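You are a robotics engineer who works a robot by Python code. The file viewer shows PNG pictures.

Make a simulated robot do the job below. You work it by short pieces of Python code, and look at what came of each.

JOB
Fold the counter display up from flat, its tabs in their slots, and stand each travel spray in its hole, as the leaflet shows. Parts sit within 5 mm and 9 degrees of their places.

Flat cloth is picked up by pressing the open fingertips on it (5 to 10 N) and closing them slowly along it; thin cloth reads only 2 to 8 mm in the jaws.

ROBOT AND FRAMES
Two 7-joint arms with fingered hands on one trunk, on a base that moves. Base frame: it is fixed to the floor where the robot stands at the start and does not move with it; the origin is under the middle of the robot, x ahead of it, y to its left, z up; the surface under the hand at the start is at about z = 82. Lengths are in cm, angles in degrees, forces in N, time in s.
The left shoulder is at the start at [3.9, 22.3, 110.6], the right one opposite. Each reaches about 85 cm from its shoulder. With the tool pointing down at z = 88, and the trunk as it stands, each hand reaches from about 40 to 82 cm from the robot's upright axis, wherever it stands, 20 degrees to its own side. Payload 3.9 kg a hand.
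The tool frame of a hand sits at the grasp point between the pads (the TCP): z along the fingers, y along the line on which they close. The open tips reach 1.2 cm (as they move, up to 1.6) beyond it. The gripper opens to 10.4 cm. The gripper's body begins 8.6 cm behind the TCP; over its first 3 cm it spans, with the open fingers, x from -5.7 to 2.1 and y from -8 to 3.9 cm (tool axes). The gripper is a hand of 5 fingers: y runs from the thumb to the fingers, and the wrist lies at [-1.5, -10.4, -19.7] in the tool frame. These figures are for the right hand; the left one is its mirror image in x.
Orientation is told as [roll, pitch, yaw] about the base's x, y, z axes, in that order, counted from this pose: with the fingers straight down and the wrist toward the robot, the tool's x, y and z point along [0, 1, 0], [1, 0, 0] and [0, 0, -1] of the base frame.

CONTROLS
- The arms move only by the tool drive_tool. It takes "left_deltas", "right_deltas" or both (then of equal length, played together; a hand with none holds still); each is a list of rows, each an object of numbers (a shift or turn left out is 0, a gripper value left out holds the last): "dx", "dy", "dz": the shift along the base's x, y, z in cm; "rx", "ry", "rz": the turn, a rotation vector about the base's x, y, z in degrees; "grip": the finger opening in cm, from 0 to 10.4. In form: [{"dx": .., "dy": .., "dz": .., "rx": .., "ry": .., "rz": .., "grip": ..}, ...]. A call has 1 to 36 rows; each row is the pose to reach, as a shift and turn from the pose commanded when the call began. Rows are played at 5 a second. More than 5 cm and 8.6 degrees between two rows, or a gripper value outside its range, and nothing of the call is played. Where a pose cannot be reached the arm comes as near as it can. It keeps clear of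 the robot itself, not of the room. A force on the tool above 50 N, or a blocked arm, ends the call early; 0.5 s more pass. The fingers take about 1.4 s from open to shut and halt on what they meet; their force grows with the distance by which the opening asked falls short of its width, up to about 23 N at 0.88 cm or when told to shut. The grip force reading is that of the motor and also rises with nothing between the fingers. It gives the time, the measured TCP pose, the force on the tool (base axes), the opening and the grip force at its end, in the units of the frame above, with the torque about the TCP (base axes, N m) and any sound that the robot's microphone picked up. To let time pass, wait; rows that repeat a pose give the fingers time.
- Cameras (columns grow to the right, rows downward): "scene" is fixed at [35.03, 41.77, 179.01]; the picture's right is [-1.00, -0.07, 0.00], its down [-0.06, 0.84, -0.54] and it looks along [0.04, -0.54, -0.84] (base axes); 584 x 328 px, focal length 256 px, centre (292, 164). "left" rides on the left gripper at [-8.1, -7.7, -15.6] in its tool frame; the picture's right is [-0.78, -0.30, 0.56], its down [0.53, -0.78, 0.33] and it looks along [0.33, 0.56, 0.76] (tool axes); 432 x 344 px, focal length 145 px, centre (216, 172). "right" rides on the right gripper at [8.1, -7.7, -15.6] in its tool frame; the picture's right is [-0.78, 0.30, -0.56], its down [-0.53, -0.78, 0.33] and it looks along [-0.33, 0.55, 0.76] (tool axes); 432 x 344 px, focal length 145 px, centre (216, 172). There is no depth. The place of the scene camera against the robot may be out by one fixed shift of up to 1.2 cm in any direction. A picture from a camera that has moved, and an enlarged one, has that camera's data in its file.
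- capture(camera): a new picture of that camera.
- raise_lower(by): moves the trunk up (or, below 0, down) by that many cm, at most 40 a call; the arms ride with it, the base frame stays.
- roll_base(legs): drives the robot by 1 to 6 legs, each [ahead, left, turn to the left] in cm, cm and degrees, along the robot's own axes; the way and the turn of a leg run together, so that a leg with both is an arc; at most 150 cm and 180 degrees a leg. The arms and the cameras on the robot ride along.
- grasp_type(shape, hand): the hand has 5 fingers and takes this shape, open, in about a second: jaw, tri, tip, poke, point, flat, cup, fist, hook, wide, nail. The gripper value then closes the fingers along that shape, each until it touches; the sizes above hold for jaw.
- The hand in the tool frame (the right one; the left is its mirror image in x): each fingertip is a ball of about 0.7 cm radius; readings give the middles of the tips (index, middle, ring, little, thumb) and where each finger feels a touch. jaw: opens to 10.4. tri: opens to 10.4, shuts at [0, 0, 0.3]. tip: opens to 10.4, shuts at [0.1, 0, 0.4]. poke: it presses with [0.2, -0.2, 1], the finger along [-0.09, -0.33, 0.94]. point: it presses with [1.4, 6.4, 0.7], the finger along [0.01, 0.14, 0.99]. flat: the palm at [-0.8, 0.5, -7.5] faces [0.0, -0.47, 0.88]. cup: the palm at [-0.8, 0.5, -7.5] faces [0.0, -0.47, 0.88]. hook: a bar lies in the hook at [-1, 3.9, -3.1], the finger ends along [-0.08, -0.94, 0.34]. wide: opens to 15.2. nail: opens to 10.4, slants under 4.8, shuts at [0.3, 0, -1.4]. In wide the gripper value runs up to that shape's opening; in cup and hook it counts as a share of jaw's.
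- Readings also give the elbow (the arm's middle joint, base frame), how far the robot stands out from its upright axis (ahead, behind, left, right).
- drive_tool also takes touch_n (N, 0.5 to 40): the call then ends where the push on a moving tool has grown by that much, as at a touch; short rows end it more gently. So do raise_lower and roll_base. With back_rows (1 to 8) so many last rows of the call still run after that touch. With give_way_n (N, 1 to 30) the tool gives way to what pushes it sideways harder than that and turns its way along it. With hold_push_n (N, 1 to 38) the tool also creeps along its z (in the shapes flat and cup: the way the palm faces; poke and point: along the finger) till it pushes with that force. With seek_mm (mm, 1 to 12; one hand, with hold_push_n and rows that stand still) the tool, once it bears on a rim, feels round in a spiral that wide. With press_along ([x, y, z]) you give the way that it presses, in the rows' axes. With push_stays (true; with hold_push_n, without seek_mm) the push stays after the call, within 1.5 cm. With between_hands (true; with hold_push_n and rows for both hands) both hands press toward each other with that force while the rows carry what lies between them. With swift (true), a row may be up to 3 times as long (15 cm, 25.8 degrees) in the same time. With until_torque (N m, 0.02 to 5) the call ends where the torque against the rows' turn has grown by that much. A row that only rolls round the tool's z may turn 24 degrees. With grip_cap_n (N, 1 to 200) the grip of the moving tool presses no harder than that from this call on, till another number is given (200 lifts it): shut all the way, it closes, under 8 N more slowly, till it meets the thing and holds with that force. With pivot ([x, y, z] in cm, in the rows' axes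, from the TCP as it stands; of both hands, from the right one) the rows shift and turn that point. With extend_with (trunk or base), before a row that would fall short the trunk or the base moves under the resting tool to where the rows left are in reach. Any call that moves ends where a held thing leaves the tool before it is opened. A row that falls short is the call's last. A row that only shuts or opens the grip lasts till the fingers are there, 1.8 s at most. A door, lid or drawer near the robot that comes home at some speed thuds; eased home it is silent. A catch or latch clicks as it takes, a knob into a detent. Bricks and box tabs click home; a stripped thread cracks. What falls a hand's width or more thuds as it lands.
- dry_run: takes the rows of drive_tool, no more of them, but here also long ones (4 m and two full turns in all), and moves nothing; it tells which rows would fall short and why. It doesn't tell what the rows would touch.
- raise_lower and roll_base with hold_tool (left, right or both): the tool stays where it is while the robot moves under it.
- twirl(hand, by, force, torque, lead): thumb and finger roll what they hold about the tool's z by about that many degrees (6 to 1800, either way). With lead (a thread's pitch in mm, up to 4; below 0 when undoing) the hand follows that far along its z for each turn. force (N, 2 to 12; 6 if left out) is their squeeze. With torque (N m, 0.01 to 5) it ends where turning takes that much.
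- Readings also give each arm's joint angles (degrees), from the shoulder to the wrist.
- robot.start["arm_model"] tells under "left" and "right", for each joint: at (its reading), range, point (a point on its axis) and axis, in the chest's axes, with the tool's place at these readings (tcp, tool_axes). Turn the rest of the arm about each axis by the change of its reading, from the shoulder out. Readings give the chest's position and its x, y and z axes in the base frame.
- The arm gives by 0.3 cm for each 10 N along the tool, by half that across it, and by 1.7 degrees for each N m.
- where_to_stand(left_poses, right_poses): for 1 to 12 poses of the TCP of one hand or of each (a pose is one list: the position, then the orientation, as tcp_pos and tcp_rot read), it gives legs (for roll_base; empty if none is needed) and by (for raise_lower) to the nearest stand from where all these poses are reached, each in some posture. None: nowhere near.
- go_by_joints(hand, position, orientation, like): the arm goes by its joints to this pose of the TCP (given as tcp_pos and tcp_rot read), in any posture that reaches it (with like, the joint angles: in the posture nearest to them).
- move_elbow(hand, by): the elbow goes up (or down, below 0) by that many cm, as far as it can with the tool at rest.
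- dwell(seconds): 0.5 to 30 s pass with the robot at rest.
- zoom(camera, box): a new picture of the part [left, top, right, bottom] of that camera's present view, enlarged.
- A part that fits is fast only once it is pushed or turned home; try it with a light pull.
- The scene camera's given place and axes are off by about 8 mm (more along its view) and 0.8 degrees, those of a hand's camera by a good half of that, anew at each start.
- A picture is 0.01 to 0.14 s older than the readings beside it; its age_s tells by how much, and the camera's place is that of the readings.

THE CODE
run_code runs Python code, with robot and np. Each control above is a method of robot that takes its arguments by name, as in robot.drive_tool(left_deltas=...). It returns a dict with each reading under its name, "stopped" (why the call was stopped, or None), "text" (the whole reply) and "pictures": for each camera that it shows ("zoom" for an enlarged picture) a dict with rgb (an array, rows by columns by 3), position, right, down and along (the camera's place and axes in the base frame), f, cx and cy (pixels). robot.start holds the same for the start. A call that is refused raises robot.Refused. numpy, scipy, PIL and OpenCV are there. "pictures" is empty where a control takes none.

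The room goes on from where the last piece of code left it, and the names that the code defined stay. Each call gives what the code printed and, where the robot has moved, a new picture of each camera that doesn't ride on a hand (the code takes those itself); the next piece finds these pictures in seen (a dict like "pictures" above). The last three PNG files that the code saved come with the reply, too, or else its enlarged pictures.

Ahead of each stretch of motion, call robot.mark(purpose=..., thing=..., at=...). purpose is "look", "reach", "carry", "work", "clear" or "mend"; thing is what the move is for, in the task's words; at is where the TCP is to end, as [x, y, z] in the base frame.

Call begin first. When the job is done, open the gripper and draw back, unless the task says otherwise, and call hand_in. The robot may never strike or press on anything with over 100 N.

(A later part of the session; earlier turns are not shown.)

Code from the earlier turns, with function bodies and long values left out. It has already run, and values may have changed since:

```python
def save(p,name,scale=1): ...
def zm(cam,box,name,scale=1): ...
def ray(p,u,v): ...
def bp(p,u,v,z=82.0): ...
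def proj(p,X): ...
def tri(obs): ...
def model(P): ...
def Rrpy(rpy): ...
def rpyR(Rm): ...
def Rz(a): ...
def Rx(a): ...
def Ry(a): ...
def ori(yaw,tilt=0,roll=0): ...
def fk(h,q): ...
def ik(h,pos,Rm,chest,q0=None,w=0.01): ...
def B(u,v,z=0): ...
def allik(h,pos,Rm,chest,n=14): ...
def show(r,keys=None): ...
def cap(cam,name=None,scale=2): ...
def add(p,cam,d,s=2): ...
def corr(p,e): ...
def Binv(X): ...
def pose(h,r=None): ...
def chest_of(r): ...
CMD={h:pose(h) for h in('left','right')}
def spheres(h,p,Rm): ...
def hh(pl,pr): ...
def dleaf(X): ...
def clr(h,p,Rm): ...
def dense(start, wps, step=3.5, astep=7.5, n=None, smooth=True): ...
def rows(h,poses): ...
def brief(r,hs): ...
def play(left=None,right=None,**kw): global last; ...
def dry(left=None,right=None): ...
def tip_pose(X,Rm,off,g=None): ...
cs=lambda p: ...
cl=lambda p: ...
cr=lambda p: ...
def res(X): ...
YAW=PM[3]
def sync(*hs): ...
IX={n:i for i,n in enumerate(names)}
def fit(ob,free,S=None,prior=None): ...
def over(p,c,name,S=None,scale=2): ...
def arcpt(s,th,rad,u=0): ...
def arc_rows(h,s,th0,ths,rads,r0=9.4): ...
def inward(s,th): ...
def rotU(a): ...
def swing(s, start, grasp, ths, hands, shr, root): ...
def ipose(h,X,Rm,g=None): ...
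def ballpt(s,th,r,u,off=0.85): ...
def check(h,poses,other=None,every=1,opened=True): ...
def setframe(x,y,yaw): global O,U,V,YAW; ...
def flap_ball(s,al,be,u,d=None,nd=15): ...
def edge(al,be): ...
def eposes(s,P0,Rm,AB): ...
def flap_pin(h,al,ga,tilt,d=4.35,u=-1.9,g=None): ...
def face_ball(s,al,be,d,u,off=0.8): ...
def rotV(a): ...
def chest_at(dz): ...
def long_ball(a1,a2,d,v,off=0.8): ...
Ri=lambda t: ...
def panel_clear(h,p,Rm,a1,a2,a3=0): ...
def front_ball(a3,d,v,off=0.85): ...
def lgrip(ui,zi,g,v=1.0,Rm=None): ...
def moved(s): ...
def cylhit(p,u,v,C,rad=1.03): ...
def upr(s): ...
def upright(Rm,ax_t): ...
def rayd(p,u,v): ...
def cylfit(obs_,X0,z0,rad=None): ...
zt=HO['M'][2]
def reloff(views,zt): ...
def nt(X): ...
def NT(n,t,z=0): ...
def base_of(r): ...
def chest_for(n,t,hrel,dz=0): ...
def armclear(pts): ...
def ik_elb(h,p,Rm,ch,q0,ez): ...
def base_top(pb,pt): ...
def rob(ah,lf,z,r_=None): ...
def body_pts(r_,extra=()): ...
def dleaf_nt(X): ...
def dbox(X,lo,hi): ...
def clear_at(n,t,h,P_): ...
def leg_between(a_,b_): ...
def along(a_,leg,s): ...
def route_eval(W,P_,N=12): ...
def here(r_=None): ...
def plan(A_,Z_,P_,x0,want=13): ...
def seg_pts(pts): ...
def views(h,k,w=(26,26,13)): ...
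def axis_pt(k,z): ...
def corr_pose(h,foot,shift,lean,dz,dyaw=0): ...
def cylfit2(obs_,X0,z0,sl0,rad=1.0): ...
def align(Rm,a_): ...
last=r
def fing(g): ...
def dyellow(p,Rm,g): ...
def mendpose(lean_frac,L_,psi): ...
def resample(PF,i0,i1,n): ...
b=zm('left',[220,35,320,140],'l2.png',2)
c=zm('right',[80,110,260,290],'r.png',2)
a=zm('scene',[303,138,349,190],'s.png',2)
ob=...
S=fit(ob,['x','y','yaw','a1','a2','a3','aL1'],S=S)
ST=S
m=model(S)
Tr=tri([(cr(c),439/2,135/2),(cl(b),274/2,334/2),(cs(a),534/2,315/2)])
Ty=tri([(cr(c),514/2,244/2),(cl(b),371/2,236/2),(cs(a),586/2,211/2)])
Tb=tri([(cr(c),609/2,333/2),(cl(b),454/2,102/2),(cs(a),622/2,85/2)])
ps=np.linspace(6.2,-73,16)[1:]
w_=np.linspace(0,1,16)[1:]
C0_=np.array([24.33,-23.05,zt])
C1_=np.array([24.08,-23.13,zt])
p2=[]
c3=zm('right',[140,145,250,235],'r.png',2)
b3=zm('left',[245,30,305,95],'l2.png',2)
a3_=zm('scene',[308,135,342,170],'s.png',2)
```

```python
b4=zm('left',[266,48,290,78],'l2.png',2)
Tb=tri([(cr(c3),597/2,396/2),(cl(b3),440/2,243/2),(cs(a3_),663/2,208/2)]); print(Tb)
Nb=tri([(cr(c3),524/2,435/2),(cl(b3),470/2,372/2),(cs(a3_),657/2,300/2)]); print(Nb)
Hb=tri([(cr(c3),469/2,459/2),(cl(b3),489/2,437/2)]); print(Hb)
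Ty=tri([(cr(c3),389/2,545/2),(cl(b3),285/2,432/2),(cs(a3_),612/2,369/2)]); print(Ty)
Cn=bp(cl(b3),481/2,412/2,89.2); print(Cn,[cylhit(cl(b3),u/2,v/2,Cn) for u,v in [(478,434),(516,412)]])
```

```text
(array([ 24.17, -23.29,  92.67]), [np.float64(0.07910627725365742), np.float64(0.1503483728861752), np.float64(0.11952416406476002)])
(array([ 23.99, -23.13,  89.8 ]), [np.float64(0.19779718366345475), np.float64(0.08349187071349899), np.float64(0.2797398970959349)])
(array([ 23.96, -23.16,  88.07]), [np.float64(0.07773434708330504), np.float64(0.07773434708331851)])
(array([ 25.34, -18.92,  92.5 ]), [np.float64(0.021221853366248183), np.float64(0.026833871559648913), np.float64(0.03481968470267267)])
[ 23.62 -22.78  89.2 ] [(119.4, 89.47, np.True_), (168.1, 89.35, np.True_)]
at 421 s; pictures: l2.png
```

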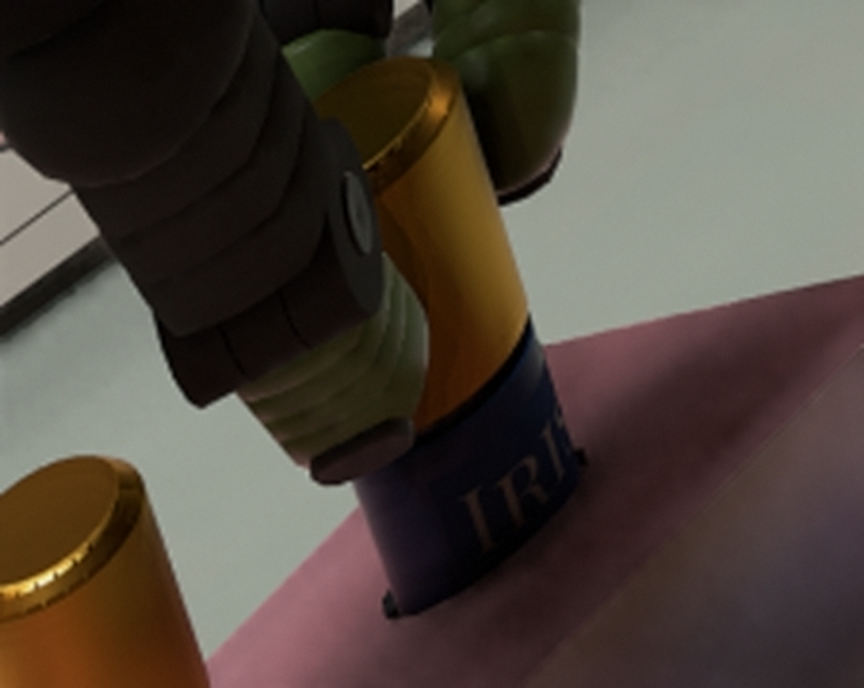

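```python
pc0,Rc=CMD['right']; ctr=np.array([24.1,-23.15,0])
p2=[]
for d,yw in ((0.2,-2),(0.4,-4),(0.6,-4),(0.8,-4),(1.0,-4)):
    Q=Rz(yw); p2.append((ctr+Q@(pc0-ctr)+np.array([0,0,-d]),Q@Rc,None))
r=play(right=p2,touch_n=2.0)
c3=zm('right',[140,145,250,235],'r.png',2); b3=zm('left',[245,30,305,95],'l2.png',2)
```

```text
t 422.8 stopped stopped in row 5 (right hand): the force on the tool changed by as much as was asked; the commanded pose now lies on the row's line, as far along as the tool got
right tcp [ 24.2  -22.82  91.52] B [-3.25 -4.12  9.27] rot [0.1, -1.4, -76.7] F [-0.1, 0.4, -0.7] w 1.53 gf 4.8 q [88.4, -8.2, -89.3, 50.8, 56.7, -114.4, 129.8]
   index [0.88 1.4  0.39] [-1.76 -4.86  8.92] thumb [ 0.08 -1.38  0.27] [-3.9  -2.91  8.97]
   right_touch [[0.52, 1.0, 0.3], [-0.59, 1.04, 0.28], None, None, [-0.09, -0.77, 0.32]]
   right joints allow a turn about the tool's z of [20.0, -200.0]
   stopped in row 5 (right hand) the force on the tool changed by as much as was asked; the commanded pose now lies on the row's line, as far along as the tool got
at 423 s; pictures: scene, r.png, l2.png
```

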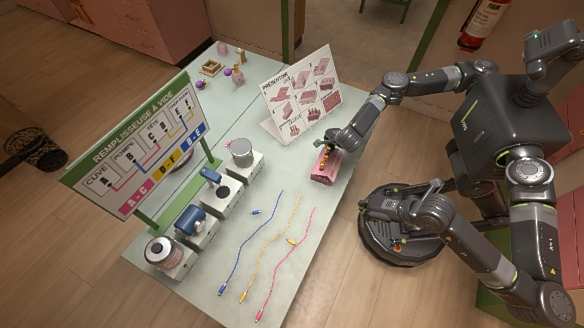

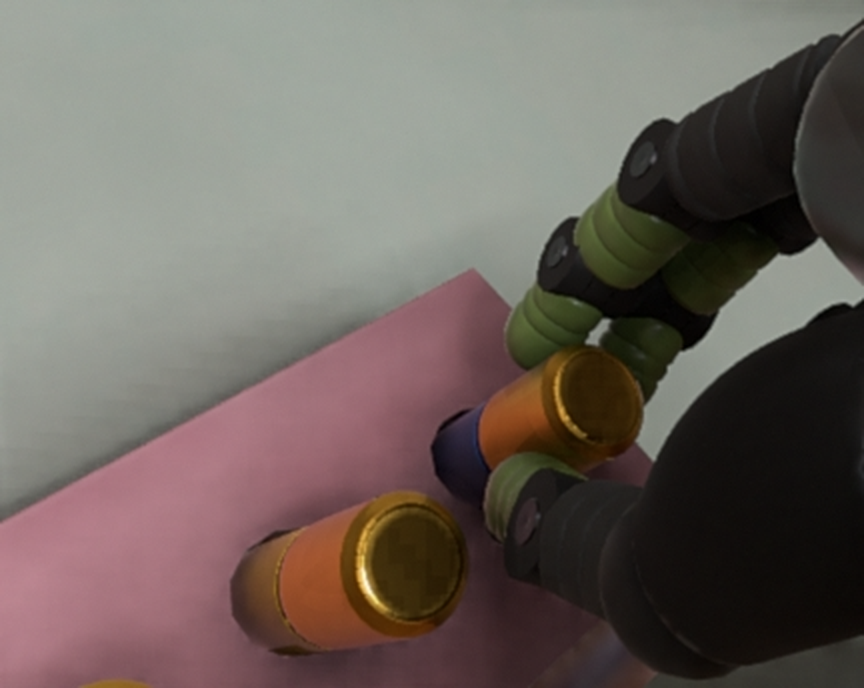

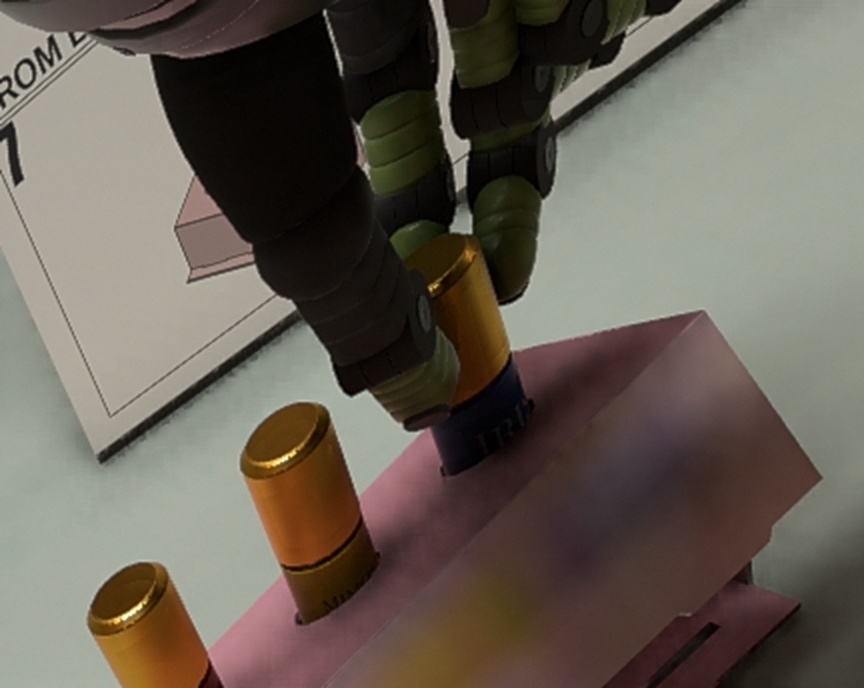

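```python
pc0,Rc=CMD['right']; p,Rm=pose('right'); ctr=np.array([24.1,-23.15,0])
def spun(d,yw,g): Q=Rz(yw); return (ctr+Q@(pc0-ctr)+np.array([0,0,d]),Q@Rc,g)
RPp=Rrpy([40,3.6,14])
preR=ipose('right',B(-6.5,-8.5,11.5),RPp,9)
p2=[spun(0,0,2.2),spun(0,0,2.7),spun(0.1,1.5,2.9),spun(1.0,5,3.1),spun(2.2,10,3.4),spun(3.4,17,4)]
p2+=dense(p2[-1],[(np.array([21.5,-26,97.5]),ori(-25,0,12),None),preR],step=3.5,astep=8.3,smooth=False)
p2=[(a_,b_,g if g else 6.0) for a_,b_,g in p2]
print([float(dyellow(a_,b_,g)) for a_,b_,g in p2[:8]])
RSL=ori(YAW-1,8,-25)
def lg(ui,zi,g,v=6.0,t=8,roll=-25):
    R_=ori(YAW-1,t,roll); return (B(ui,v,zi)-R_@np.array([0,g/2+0.7,0.25]),R_,g)
preL=lg(1.0,6.5,10.4,v=13)
sync('left')
pl_=dense((*CMD['left'],None),[preL],n=11); pl_=[(a_,b_,6.0) for a_,b_,g in pl_]
p1=[(*CMD['left'],None)]*(len(p2)-len(pl_))+pl_; print(len(p1))
check('right',p2,other=p1,every=3); dry(left=p1,right=p2)
fin=lg(0.9,3.9,7.6,t=10); prs=ipose('right',B(-5.6,-6.1,5.3),RPp)
print('final hh',hh(fin[:2],prs[:2]))
def dspray(h,p_,R_,g=10.4):
    S_=spheres(h,p_,R_)+[(p_+R_@np.array([0,(g/2+0.7)*s_+dy*s_,dz]),0.9) for s_ in (1,-1) for dy,dz in ((0,0.2),(-0.2,-1.5),(-0.8,-3))]; out=[]
    for v in (4.49,0,-4.49):
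        ax=B(-3.6,v,0); out.append(round(float(min(np.hypot(max(np.linalg.norm(c_[:2]-ax[:2])-1.03,0),max(c_[2]-92.5,0))-rad for c_,rad in S_)),1))
    return out
print(dspray('left',fin[0],fin[1],7.6),dspray('right',prs[0],prs[1]),dspray('right',preR[0],preR[1]),clr('left',fin[0],fin[1]))
```

```text
[0.3, 0.3, 0.4, 0.8, 1.2, 2.1, 3.5, 4.8]
17
0 idx [-0.2 -9.1  9.2] thumb [-6.4  0.9  8.9] hh 13.0 (1, 13) leaf 19.2 tab 11.2 q [  98.  -10. -109.   50.   79. -104.  133.] 0.0
3 idx [ 0.2 -8.8 10.2] thumb [-6.8  0.6  9.9] hh 13.4 (1, 13) leaf 19.6 tab 12.2 q [ 100.   -8. -110.   55.   79. -103.  131.] 0.0
6 idx [ 1.2 -8.2 13.1] thumb [-8.6 -1.6 13. ] hh 15.3 (11, 13) leaf 20.8 tab 15.1 q [ 106.    2. -109.   75.   75.  -95.  124.] 0.0
9 idx [ 1.2 -8.6 14.6] thumb [-10.4  -6.   14.6] hh 16.3 (11, 11) leaf 21.3 tab 16.4 q [ 103.   20. -100.   98.   61.  -86.  115.] 0.0
12 idx [-1.3 -8.5 13.6] thumb [-13.   -9.9  14.3] hh 17.2 (11, 11) leaf 20.5 tab 14.9 q [ 87.  36. -83. 111.  53. -74.  97.] 0.0
15 idx [-5.1 -8.5 11.9] thumb [-15.7 -13.6  12.8] hh 22.7 (11, 0) leaf 19.9 tab 12.0 q [ 67.  46. -65. 114.  63. -57.  70.] 0.0
16 idx [-6.5 -8.5 11.5] thumb [-16.5 -14.8  12.2] hh 22.3 (11, 0) leaf 19.5 tab 11.1 q [ 61.  48. -60. 113.  72. -52.  58.] 0.0
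every row is in reach
left fingertips at the last pose, as now bent (base frame): [[30.6, -8.0, 88.8], [31.2, -6.5, 88.1], [28.1, -1.4, 92.1], [28.3, -0.2, 92.3], [24.8, -5.4, 87.7]]
right fingertips at the last pose, as now bent (base frame): [[15.1, -26.3, 94.3], [15.5, -27.7, 93.3], [15.0, -33.4, 97.4], [15.3, -34.7, 97.1], [12.6, -27.7, 94.0]]
final hh (np.float64(14.4), 9, 0)
[1.1, 5.1, 9.0] [8.8, 4.4, 0.6] [11.4, 7.1, 3.2] ('leaf', np.float64(21.7), 'table', np.float64(4.1))
at 423 s; pictures: scene
```

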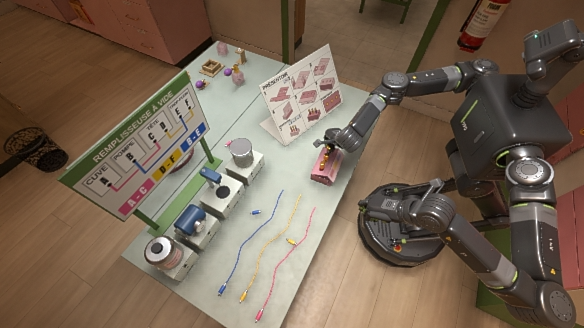

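```python
preL=lg(1.0,6.0,10.4,v=12.5,roll=-32)
pl_=dense((*CMD['left'],None),[preL],n=11); pl_=[(a_,b_,float(g)) for (a_,b_,_),g in zip(pl_,np.linspace(5.5,10.4,11))]
p1=[(*CMD['left'],None)]*(len(p2)-len(pl_))+pl_
gs=np.linspace(4.6,10.4,len(p2)-6); p2=p2[:6]+[(a_,b_,float(g)) for (a_,b_,_),g in zip(p2[6:],gs)]
print([dspray('right',a_,b_,g) for a_,b_,g in p2[5:]])
robot.mark(purpose='mend',thing='front flap of the counter display, sprung out of its slots',at=list(map(float,preR[0])))
r=play(left=p1,right=p2)
r=robot.grasp_type(shape='tip',hand='right'); r=robot.grasp_type(shape='tip',hand='left'); last=r; print(r['left_fingertips'],r['right_fingertips'])
b=zm('left',[170,70,340,240],'l2.png',2); c=zm('right',[110,90,280,250],'r.png',2); a=zm('scene',[303,138,349,190],'s.png',2)
```

```text
[[5.5, 2.0, 1.9], [6.7, 3.2, 2.4], [8.0, 4.5, 3.1], [9.4, 5.9, 4.0], [10.8, 7.3, 4.7], [12.2, 8.3, 5.1], [12.0, 7.9, 4.5], [11.7, 7.5, 3.8], [11.6, 7.2, 3.3], [11.4, 7.1, 3.0], [11.4, 7.0, 2.9], [11.4, 7.1, 3.2]]
t 428.2 stopped None
left tcp [27.65 -6.86 87.74] B [-4.99 12.11  5.49] rot [-32.2, -6.7, -15.0] F [0.5, -0.2, 0.9] w 10.11 gf 0.1 q [52.7, 40.3, -46.3, 82.7, 77.8, -49.0, 16.6]
   index [-0.85  5.67  0.37] [ 0.67 11.52  6.29] thumb [ 0.03 -6.04  0.21] [-10.95  11.68   4.59]
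right tcp [ 13.99 -27.61  94.1 ] B [-11.44 -11.88  11.85] rot [40.0, 4.0, 14.0] F [-0.4, 0.0, -0.1] w 9.65 gf 0.1 q [84.4, 52.2, -89.4, 113.9, 75.6, -37.4, 66.4]
   index [0.92 5.95 0.24] [-6.86 -7.97 11.84] thumb [-0.01 -5.95  0.18] [-16.52 -14.97  12.12]
   left joints allow a turn about the tool's z of [70.0, -140.0]
   right joints allow a turn about the tool's z of [170.0, -10.0]
[[-0.02, 5.56, 0.35], [0.93, -0.33, -4.12], [2.44, -0.68, -5.52], [3.61, -0.83, -6.25], [0.03, -6.04, 0.21]] [[0.07, 5.49, 0.38], [-0.89, -0.43, -4.69], [-2.42, -0.68, -5.57], [-3.63, -0.76, -6.26], [-0.01, -5.95, 0.18]]
at 431 s; pictures: scene, l2.png, r.png, s.png
```

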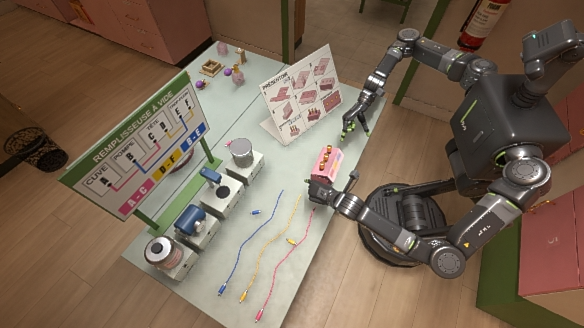

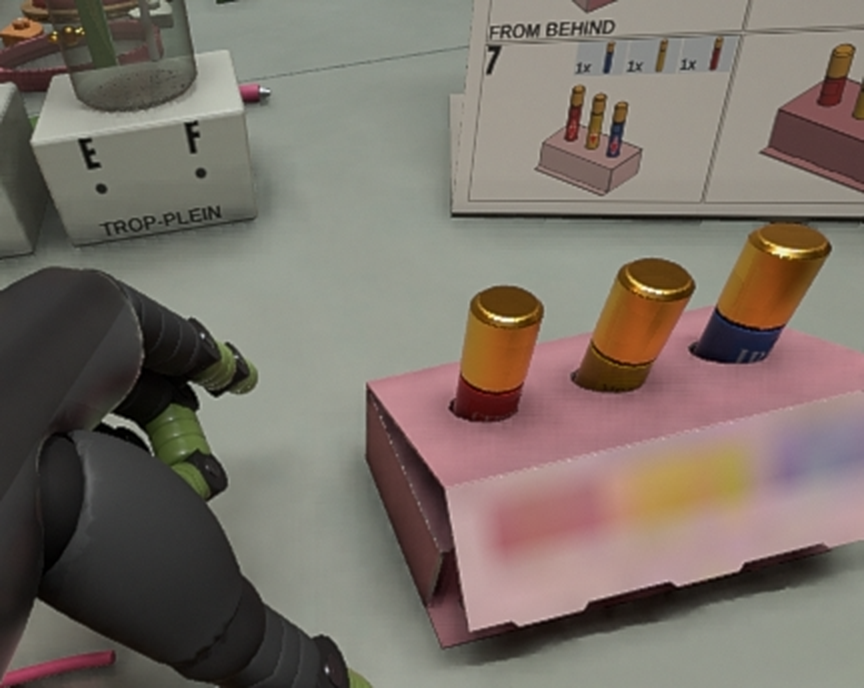

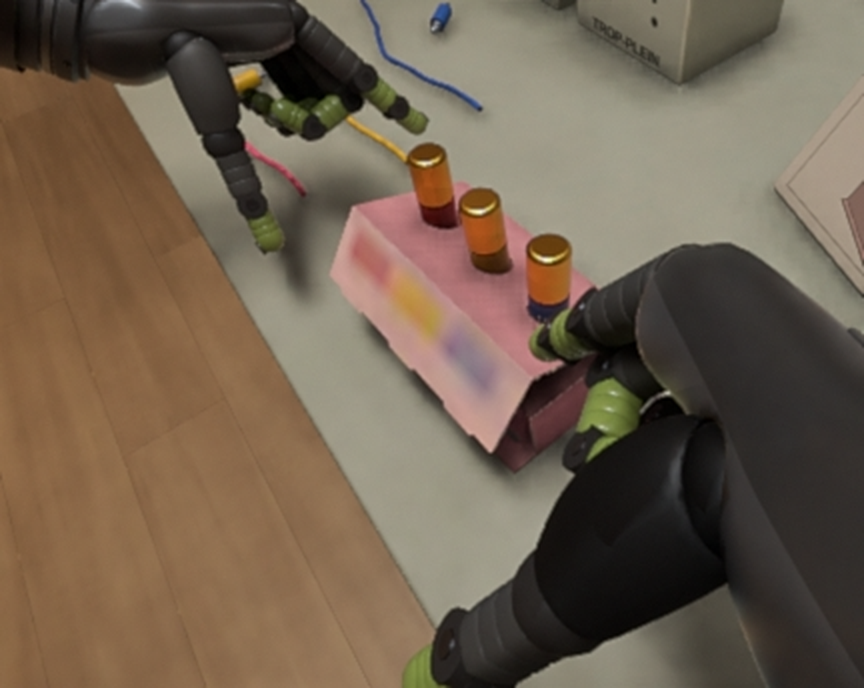

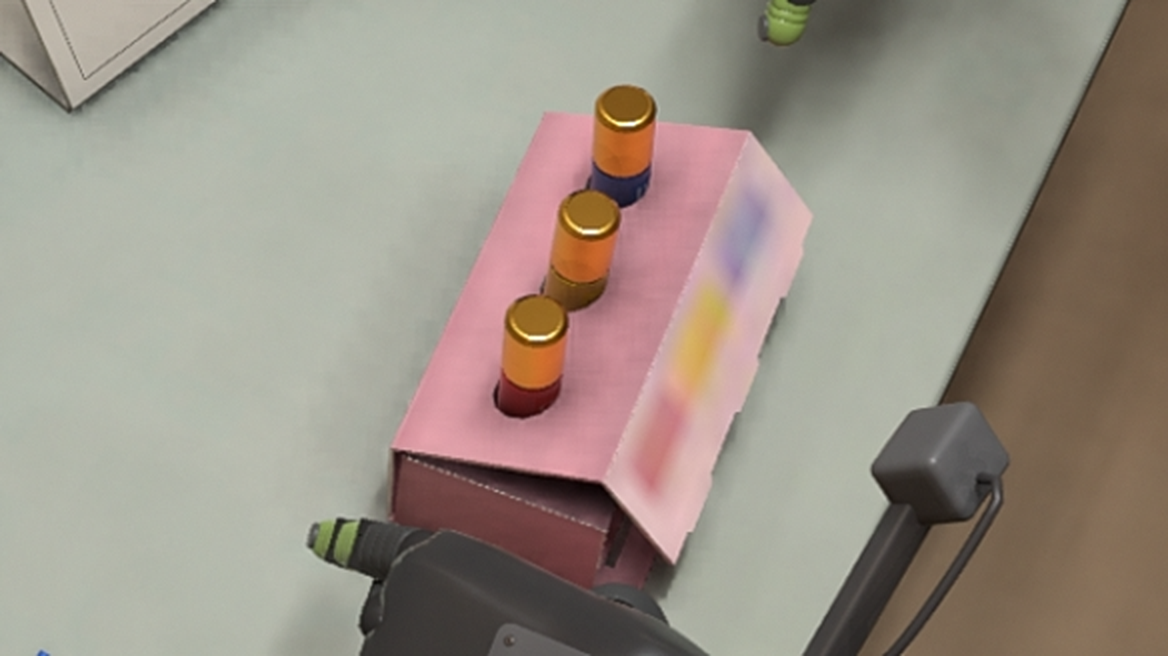

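```python
ob=[(c,2,dict(tfL=(355,206),eL=(330,272),tfR=(533,378),eR=(491,452),FR=(515,471),btL=(464,182)),2),
    (b,1,dict(btL=(368,383),tfL=(445,487),eL=(470,630),FL=(442,647),BL=(366,460)),2),
    (a,0,dict(btL=(394,449),tfL=(604,481),eL=(675,563),eR=(812,215),tfR=(749,130),btR=(545,113)),2)]
S=fit(ob,['x','y','yaw','a1','a2','a3']); ST=S; setframe(*S[[IX['x'],IX['y'],IX['yaw']]])
Tb=tri([(cr(c),549/2,247/2),(cl(b),791/2,238/2),(cs(a),625/2,105/2)]); print(Binv(Tb[0]),Tb[1])
IR=np.array([0.05,5.55,0.35])
def rp(u,v,z): return (B(u,v,z)-RPp@IR,RPp,None)
p2=dense((*CMD['right'],None),[rp(-5.6,-6.5,9.3)],n=3)+[rp(-5.45,-6.25,8.3),rp(-5.45,-6.2,7.7),rp(-5.5,-6.2,7.1),rp(-5.6,-6.2,6.6),rp(-5.65,-6.2,6.2),rp(-5.65,-6.2,6.0)]
tgL=lg(1.45,3.9,10.4,v=6.2,roll=-32)
p1=[(*CMD['left'],None)]*5+dense((*CMD['left'],None),[lg(1.35,4.3,10.4,v=9.8,roll=-32),tgL],n=8)
p2+=[p2[-1]]*(len(p1)-len(p2))
print(dspray('left',tgL[0],tgL[1]),dspray('right',*p2[-1][:2]),Binv(tgL[0]+tgL[1]@np.array(last['left_fingertips'][4])),Binv(tgL[0]+tgL[1]@np.array(last['left_fingertips'][0])),clr('left',*tgL[:2])); dry(left=p1,right=p2)
r=play(left=p1,right=p2)
b=zm('left',[170,100,340,270],'l2.png',2); c=zm('right',[130,110,260,230],'r.png',2); a=zm('scene',[303,138,349,190],'s.png',2)
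```

```text
{'x': 28.58, 'y': -19.94, 'yaw': -19.42, 'a1': 88.59, 'a2': 70.57, 'a3': 70.37} rms 1.07
[-2.91 -4.59 10.18] [np.float64(0.043911042592421005), np.float64(0.10297645973898424), np.float64(0.08767500686830347)]
[1.2, 5.6, 9.9] [8.8, 4.4, 0.4] [-10.39   5.57   2.51] [1.13 6.11 3.79] ('leaf', np.float64(22.3), 'table', np.float64(3.5))
every row is in reach
left fingertips at the last pose, as now bent (base frame): [[31.7, -14.5, 86.2], [26.5, -9.4, 89.2], [26.7, -7.7, 89.0], [27.0, -6.4, 89.0], [20.6, -11.3, 84.9]]
right fingertips at the last pose, as now bent (base frame): [[21.0, -24.0, 88.1], [16.5, -29.2, 91.8], [16.6, -31.1, 91.5], [16.8, -32.3, 91.2], [9.9, -26.9, 89.0]]
t 435.7 stopped None
left tcp [ 26.36 -12.82  85.69] B [-4.46  5.98  3.44] rot [-32.1, -6.6, -15.9] F [-0.1, 0.0, 0.6] w 9.91 gf 0.1 q [51.7, 35.4, -50.5, 85.1, 69.5, -46.0, 24.5]
   index [-0.02  5.93  0.17] [1.44 6.24 3.99] thumb [ 0.03 -6.04  0.21] [-10.42   5.53   2.55]
right tcp [ 15.77 -25.63  88.72] B [-10.19  -9.62   6.47] rot [40.0, 4.0, 14.0] F [0.8, -1.3, 0.6] w 10.4 gf 0.0 q [78.7, 46.0, -91.7, 106.5, 69.6, -32.3, 66.8]
   index [0.   5.97 0.2 ] [-5.3  -6.24  5.9 ] thumb [-0.01 -5.95  0.18] [-15.21 -12.8    6.74]
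   right_touch [[-0.28, 5.85, 0.72], None, None, None, None]
   left joints allow a turn about the tool's z of [80.0, -140.0]
   right joints allow a turn about the tool's z of [170.0, -10.0]
at 436 s; pictures: scene, l2.png, r.png, s.png
```

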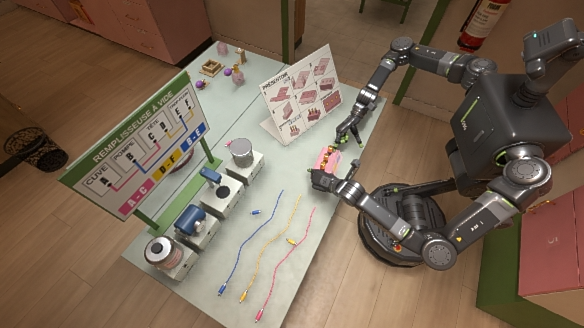

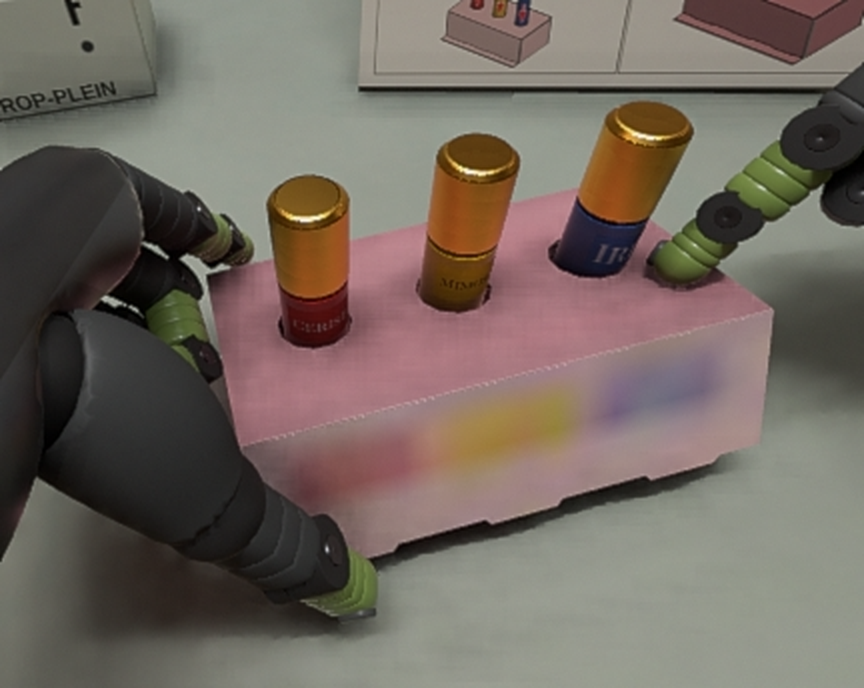

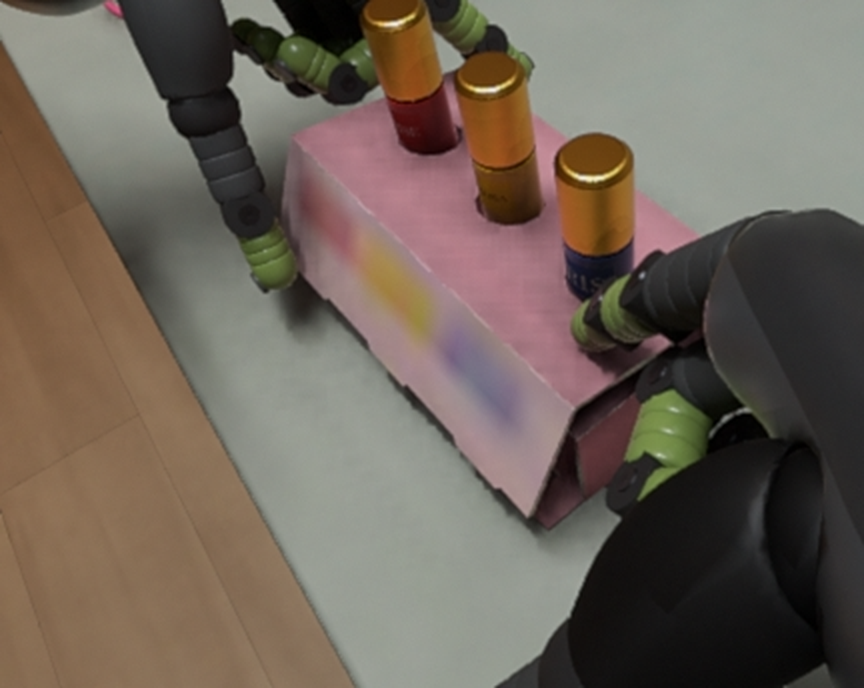

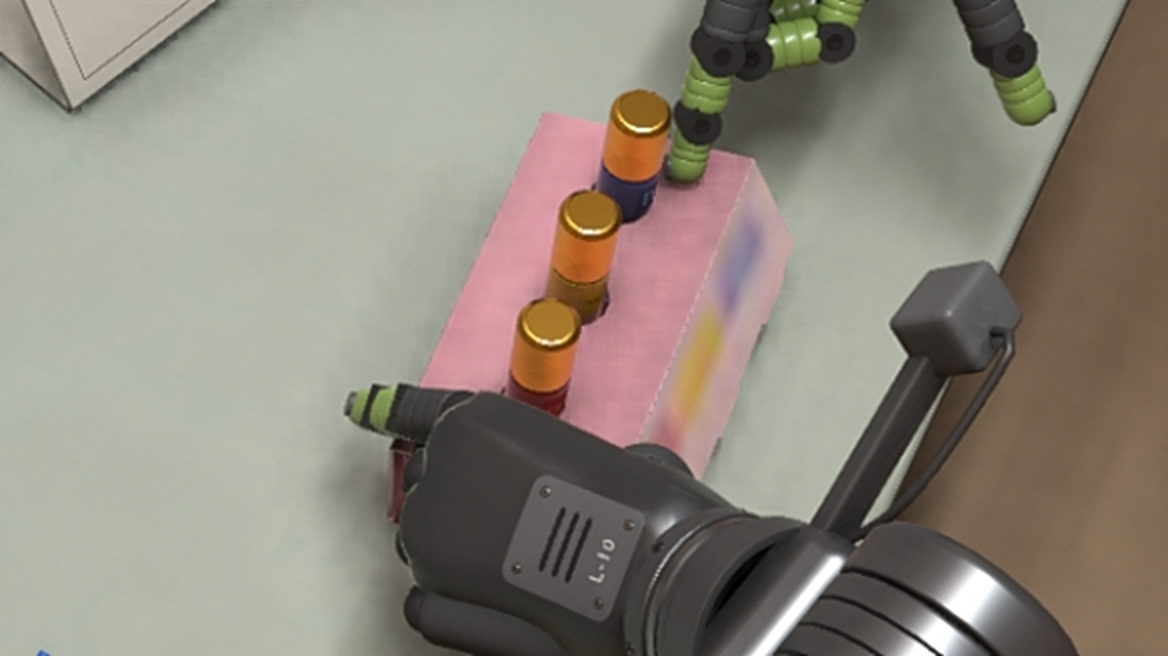

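```python
print(CMD)
p1=zm('left',[170,100,340,270],'a.png',2)
p2=zm('right',[130,110,260,230],'b.png',2)
p3=zm('scene',[303,138,349,190],'c.png',2)
```

```text
{'left': (array([ 26.39, -12.81,  85.66]), array([[ 0.3 ,  0.95, -0.05],
       [ 0.79, -0.28, -0.54],
       [-0.53,  0.12, -0.84]])), 'right': (array([ 15.89, -25.51,  88.83]), array([[-0.15,  0.97, -0.2 ],
       [ 0.75,  0.24,  0.61],
       [ 0.64, -0.06, -0.76]]))}
at 436 s; pictures: a.png, b.png, c.png
```

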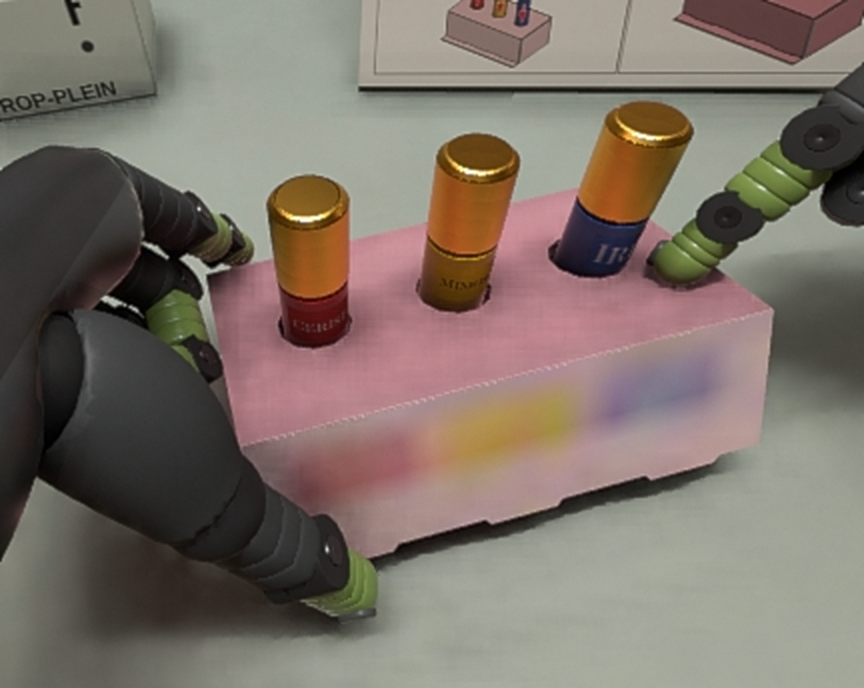

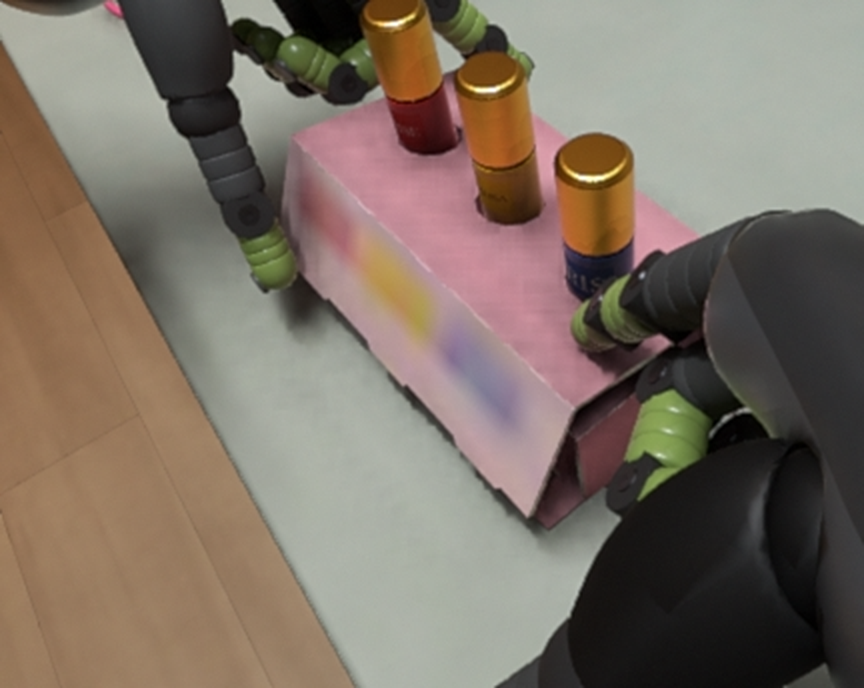

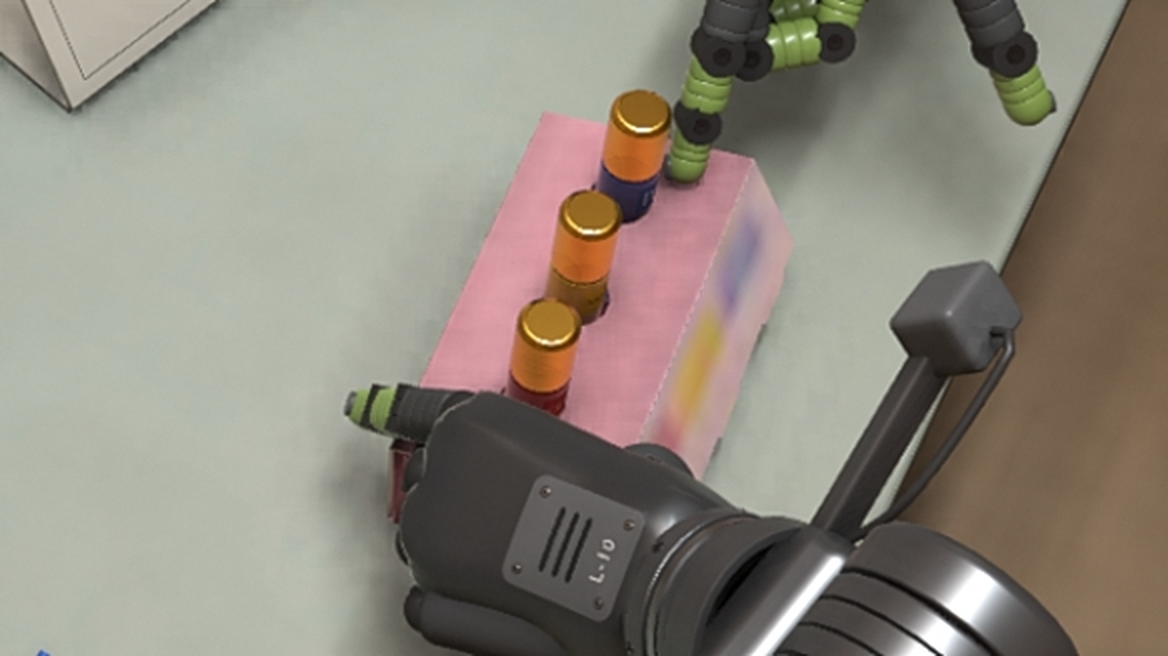

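```python
print(last['text'])
for ui,g,t in ((1.45,10.4,8),(0.85,9.6,8),(0.85,8.5,7),(0.85,7.5,6.5),(0.85,7.5,12.5)):
    p,R,_=lg(ui,3.9,g,v=6.2,t=t,roll=-32)
    print(ui,g,t,Binv(p).round(2),'thumb',Binv(p+R@np.array([0,-(g/2+0.8),0.2])).round(2),dspray('left',p,R,g))
```

```text
t: 435.7
left_tcp_pos: [26.36, -12.82, 85.69]
left_tcp_rot: [-32.1, -6.6, -15.9]
left_ft_force: [-0.1, 0.0, 0.6]
left_moment: [0.0, -0.05, 0.01]
left_width: 9.91
left_grip_force: 0.1
left_shape: tip
left_fingertips: [[-0.02, 5.93, 0.17], [0.89, -0.41, -4.69], [2.44, -0.68, -5.52], [3.61, -0.83, -6.25], [0.03, -6.04, 0.21]]
left_joint angles: [51.7, 35.4, -50.5, 85.1, 69.5, -46.0, 24.5]
left_elbow: [-7.5, 17.99, 97.88]
right_tcp_pos: [15.77, -25.63, 88.72]
right_tcp_rot: [40.0, 4.0, 14.0]
right_ft_force: [0.8, -1.3, 0.6]
right_moment: [0.03, -0.04, -0.01]
right_width: 10.4
right_grip_force: 0.0
right_shape: tip
right_fingertips: [[0.0, 5.97, 0.2], [-0.89, -0.43, -4.69], [-2.42, -0.68, -5.57], [-3.63, -0.76, -6.26], [-0.01, -5.95, 0.18]]
right_touch: [[-0.28, 5.85, 0.72], -, -, -, -]
right_joint angles: [78.7, 46.0, -91.7, 106.5, 69.6, -32.3, 66.8]
right_elbow: [-6.2, -66.38, 108.84]
left joints allow a turn about the tool's z of: [80.0, -140.0]
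right joints allow a turn about the tool's z of: [170.0, -10.0]
trunk travel left (down, up): [-26.6, 12.5]
robot x, y, heading: [-32.0, -21.68, -0.3]
stands out: [65.0, 38.5, 48.1, 51.1]
chest position: [-33.21, -21.73, 115.13]
chest axes: [[0.9982, -0.0043, -0.0594], [0.0043, 1.0, 0.0001], [0.0594, -0.0003, 0.9982]]
1.45 10.4 8 [-4.43  6.    3.41] thumb [-10.35   5.55   2.54] [1.2, 5.6, 9.9]
0.85 9.6 8 [-4.64  6.02  3.46] thumb [-10.16   5.6    2.63] [1.2, 5.6, 9.7]
0.85 8.5 7 [-4.1  6.1  3.6] thumb [-9.09  5.75  2.91] [1.5, 5.7, 9.7]
0.85 7.5 6.5 [-3.6   6.14  3.68] thumb [-8.11  5.84  3.08] [1.8, 5.4, 9.3]
0.85 7.5 12.5 [-3.55  5.9   3.29] thumb [-7.96  5.35  2.29] [1.5, 4.9, 8.8]
at 436 s; pictures: none, as the robot has not moved
```

```python
W=[lg(1.1,3.9,10.0,v=6.2,t=8,roll=-32),lg(0.9,3.9,9.5,v=6.2,t=8,roll=-32),lg(0.85,3.9,9.0,v=6.2,t=7.5,roll=-32),lg(0.85,3.9,8.5,v=6.2,t=7,roll=-32),lg(0.85,3.9,8.0,v=6.2,t=6.7,roll=-32),lg(0.85,3.9,7.5,v=6.2,t=6.5,roll=-32)]
W.append((W[-1][0],W[-1][1],7.1)); W.append((W[-1][0],W[-1][1],6.8))
robot.mark(purpose='mend',thing='front flap of the counter display',at=[float(x) for x in W[-1][0]])
r=play(left=W,grip_cap_n=5)
print(r.get('left_touch'),r['right_ft_force'])
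p1=zm('left',[170,100,340,270],'a.png',2)
p2=zm('right',[130,110,260,230],'b.png',2)
p3=zm('scene',[303,138,349,190],'c.png',2)
```

```text
t 438.4 stopped None
left tcp [ 27.09 -12.99  86.01] B [-3.72  6.06  3.76] rot [-32.0, -5.3, -17.0] F [-0.6, -0.9, -1.6] w 7.35 gf 4.6 q [53.8, 33.8, -50.6, 81.6, 72.2, -48.1, 21.5]
   index [-0.12  4.21  0.38] [0.51 5.94 3.89] thumb [-0.03 -4.49  0.23] [-8.16  5.73  3.17]
   left_mean force [-0.41, -0.25, -1.61]
   left_touch [[-0.16, 3.79, 0.21], None, None, None, [-0.02, -3.87, 0.42]]
   right_mean force [0.29, 0.08, 1.92]
   right_touch [[-0.31, 5.69, 0.64], None, None, None, None]
   left joints allow a turn about the tool's z of [70.0, -130.0]
[[-0.16, 3.79, 0.21], None, None, None, [-0.02, -3.87, 0.42]] [-0.4, -0.5, 1.5]
at 438 s; pictures: scene, a.png, b.png, c.png
```

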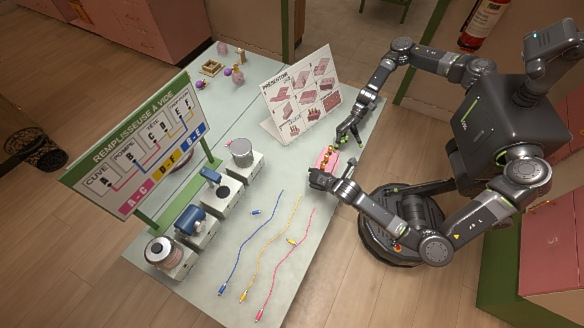

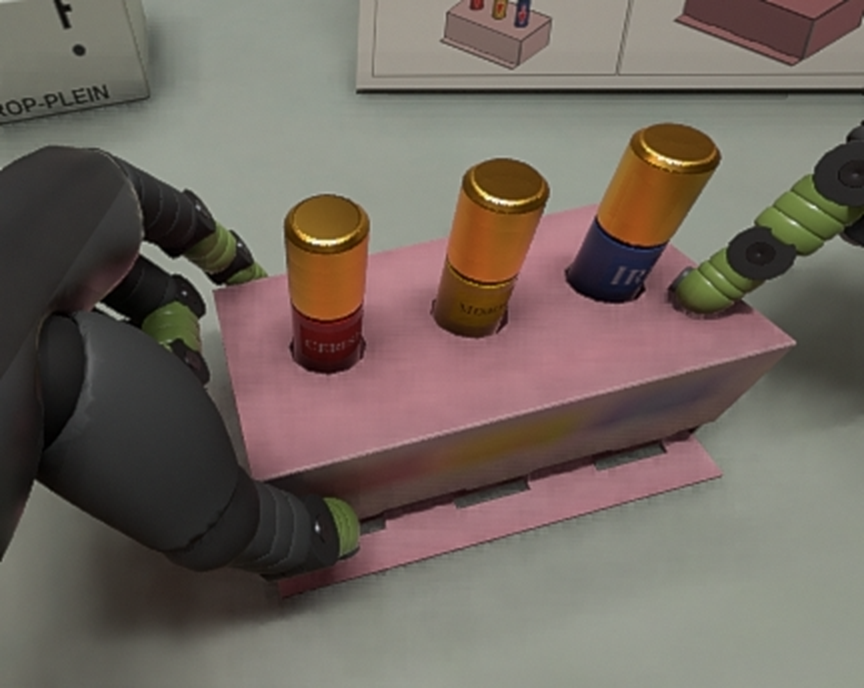

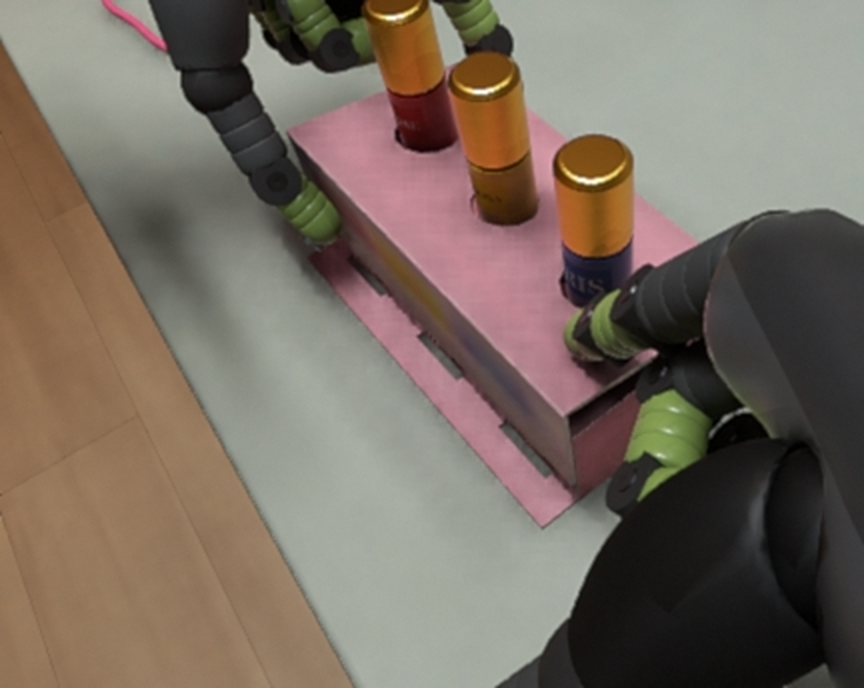

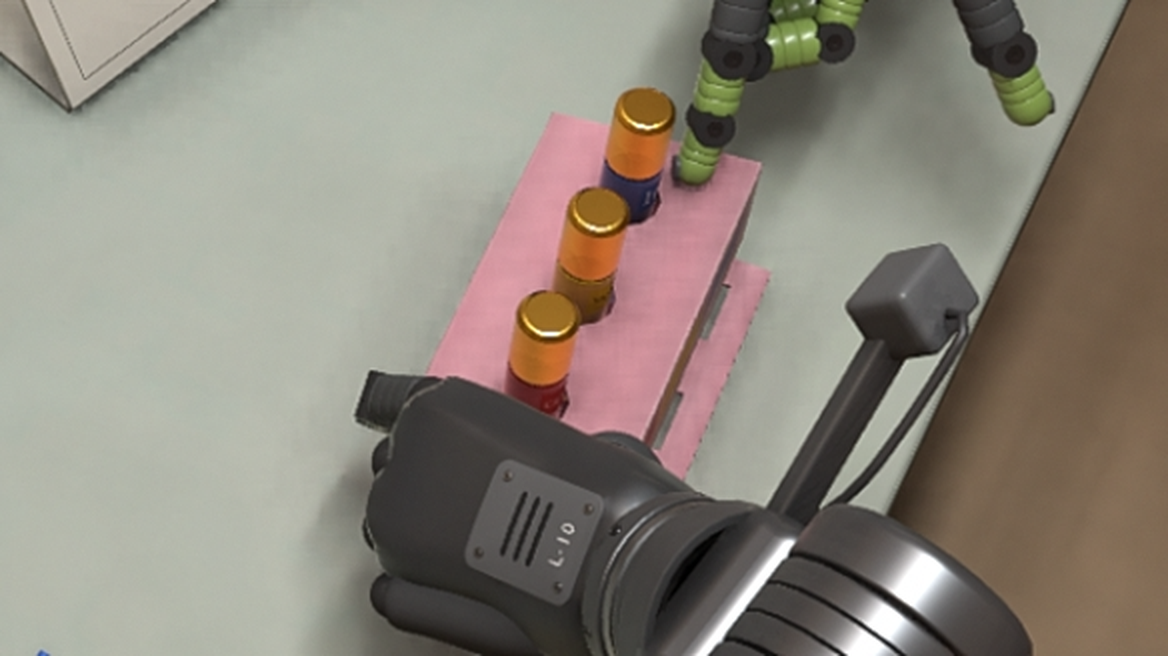

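```python
S=fit([(p1,1,{'FR':(721,474),'FL':(282,598),'tfR':(795,342),'tfL':(250,477),'btL':(215,290)},2),(p2,2,{'FR':(543,526),'tfR':(567,416),'tfL':(289,131),'eR':(578,487)},2),(p3,0,{'FR':(770,272),'tfR':(761,164),'btR':(553,113)},2)],['x','y','yaw','a1','a2','a3'],S=S)
m=model(S)
for k in('btR','tfR','eR','eL','hR','hM','hL','FR','FL'): print(k,Binv(m[k]).round(2))
print(r['text'])
```

```text
{'x': 28.56, 'y': -20.08, 'yaw': -20.91, 'a1': 89.86, 'a2': 82.03, 'a3': 96.91} rms 1.77
btR [-0.16 -7.61  4.65]
tfR [-7.31 -7.43  5.67]
eR [-7.41 -7.42  1.18]
eL [-7.02  7.54  1.18]
hR [-3.71 -4.53  5.17]
hM [-3.59 -0.04  5.17]
hL [-3.47  4.46  5.17]
FR [-8.78 -7.39  0.  ]
FL [-8.39  7.58  0.  ]
t: 438.4
left_tcp_pos: [27.09, -12.99, 86.01]
left_tcp_rot: [-32.0, -5.3, -17.0]
left_ft_force: [-0.6, -0.9, -1.6]
left_mean force: [-0.41, -0.25, -1.61]
left_moment: [-0.03, -0.05, -0.03]
left_width: 7.35
left_grip_force: 4.6
left_shape: tip
left_fingertips: [[-0.12, 4.21, 0.38], [0.8, -0.26, -5.7], [2.55, -0.56, -6.39], [3.71, -0.6, -6.81], [-0.03, -4.49, 0.23]]
left_touch: [[-0.16, 3.79, 0.21], -, -, -, [-0.02, -3.87, 0.42]]
left_joint angles: [53.8, 33.8, -50.6, 81.6, 72.2, -48.1, 21.5]
left_elbow: [-6.65, 17.49, 98.32]
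right_tcp_pos: [15.9, -25.69, 88.7]
right_tcp_rot: [39.9, 3.8, 13.9]
right_ft_force: [-0.4, -0.5, 1.5]
right_mean force: [0.29, 0.08, 1.92]
right_moment: [0.01, -0.08, 0.04]
right_width: 10.29
right_grip_force: 0.0
right_shape: tip
right_fingertips: [[0.09, 5.83, 0.3], [-0.89, -0.43, -4.69], [-2.42, -0.68, -5.57], [-3.63, -0.76, -6.26], [-0.01, -5.95, 0.18]]
right_touch: [[-0.31, 5.69, 0.64], -, -, -, -]
right_joint angles: [78.6, 46.1, -91.7, 106.5, 69.6, -32.2, 66.7]
right_elbow: [-6.2, -66.38, 108.84]
left joints allow a turn about the tool's z of: [70.0, -130.0]
trunk travel left (down, up): [-26.6, 12.5]
robot x, y, heading: [-32.01, -21.68, -0.3]
stands out: [64.9, 38.5, 47.3, 51.1]
chest position: [-33.2, -21.73, 115.13]
chest axes: [[0.9982, -0.0043, -0.0594], [0.0043, 1.0, 0.0001], [0.0594, -0.0003, 0.9982]]
at 438 s; pictures: none, as the robot has not moved
```

```python
n=5
WL=[];WR=[]
for i in range(1,n+1):
    s=i/n
    a=lg(0.85,3.9,7.5,v=6.2,t=6.5+6*s,roll=-32); WL.append((a[0],a[1],None))
    WR.append(rp(-5.65-0.05*s,-6.2-0.05*s,6.0-0.9*s))
WL+= [WL[-1]]; WR+=[WR[-1]]
robot.mark(purpose='mend',thing='top of the counter display',at=[float(x) for x in WR[-1][0]])
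r=play(left=WL,right=WR)
p1=zm('left',[170,100,340,270],'a.png',2)
p2=zm('right',[130,110,260,230],'b.png',2)
p3=zm('scene',[303,138,349,190],'c.png',2)
```

```text
t 440.1 stopped None
left tcp [ 26.99 -13.15  85.68] B [-3.76  5.88  3.43] rot [-32.3, -10.5, -14.0] F [-0.9, 2.0, -0.2] w 7.29 gf 5.1 q [49.7, 35.1, -49.7, 86.0, 65.5, -41.6, 26.1]
   index [-0.05  4.14  0.42] [0.38 6.   3.86] thumb [ 0.2  -4.59  0.29] [-8.19  5.47  2.25]
right tcp [ 15.95 -25.67  88.03] B [-10.01  -9.6    5.78] rot [39.8, 3.4, 13.6] F [2.4, -1.5, 4.8] w 9.56 gf 0.0 q [77.6, 46.0, -91.6, 106.1, 67.7, -31.3, 67.3]
   index [-0.01  5.89  0.1 ] [-5.11 -6.35  5.35] thumb [-0.01 -5.95  0.18] [-15.05 -12.75   5.99]
   left_touch [[0.01, 3.8, 0.13], None, None, None, [0.28, -4.04, 0.45]]
   right_touch [[-0.41, 6.5, 0.54], None, None, None, None]
   left joints allow a turn about the tool's z of [90.0, -150.0]
   right joints allow a turn about the tool's z of [170.0, -10.0]
at 441 s; pictures: scene, a.png, b.png, c.png
```

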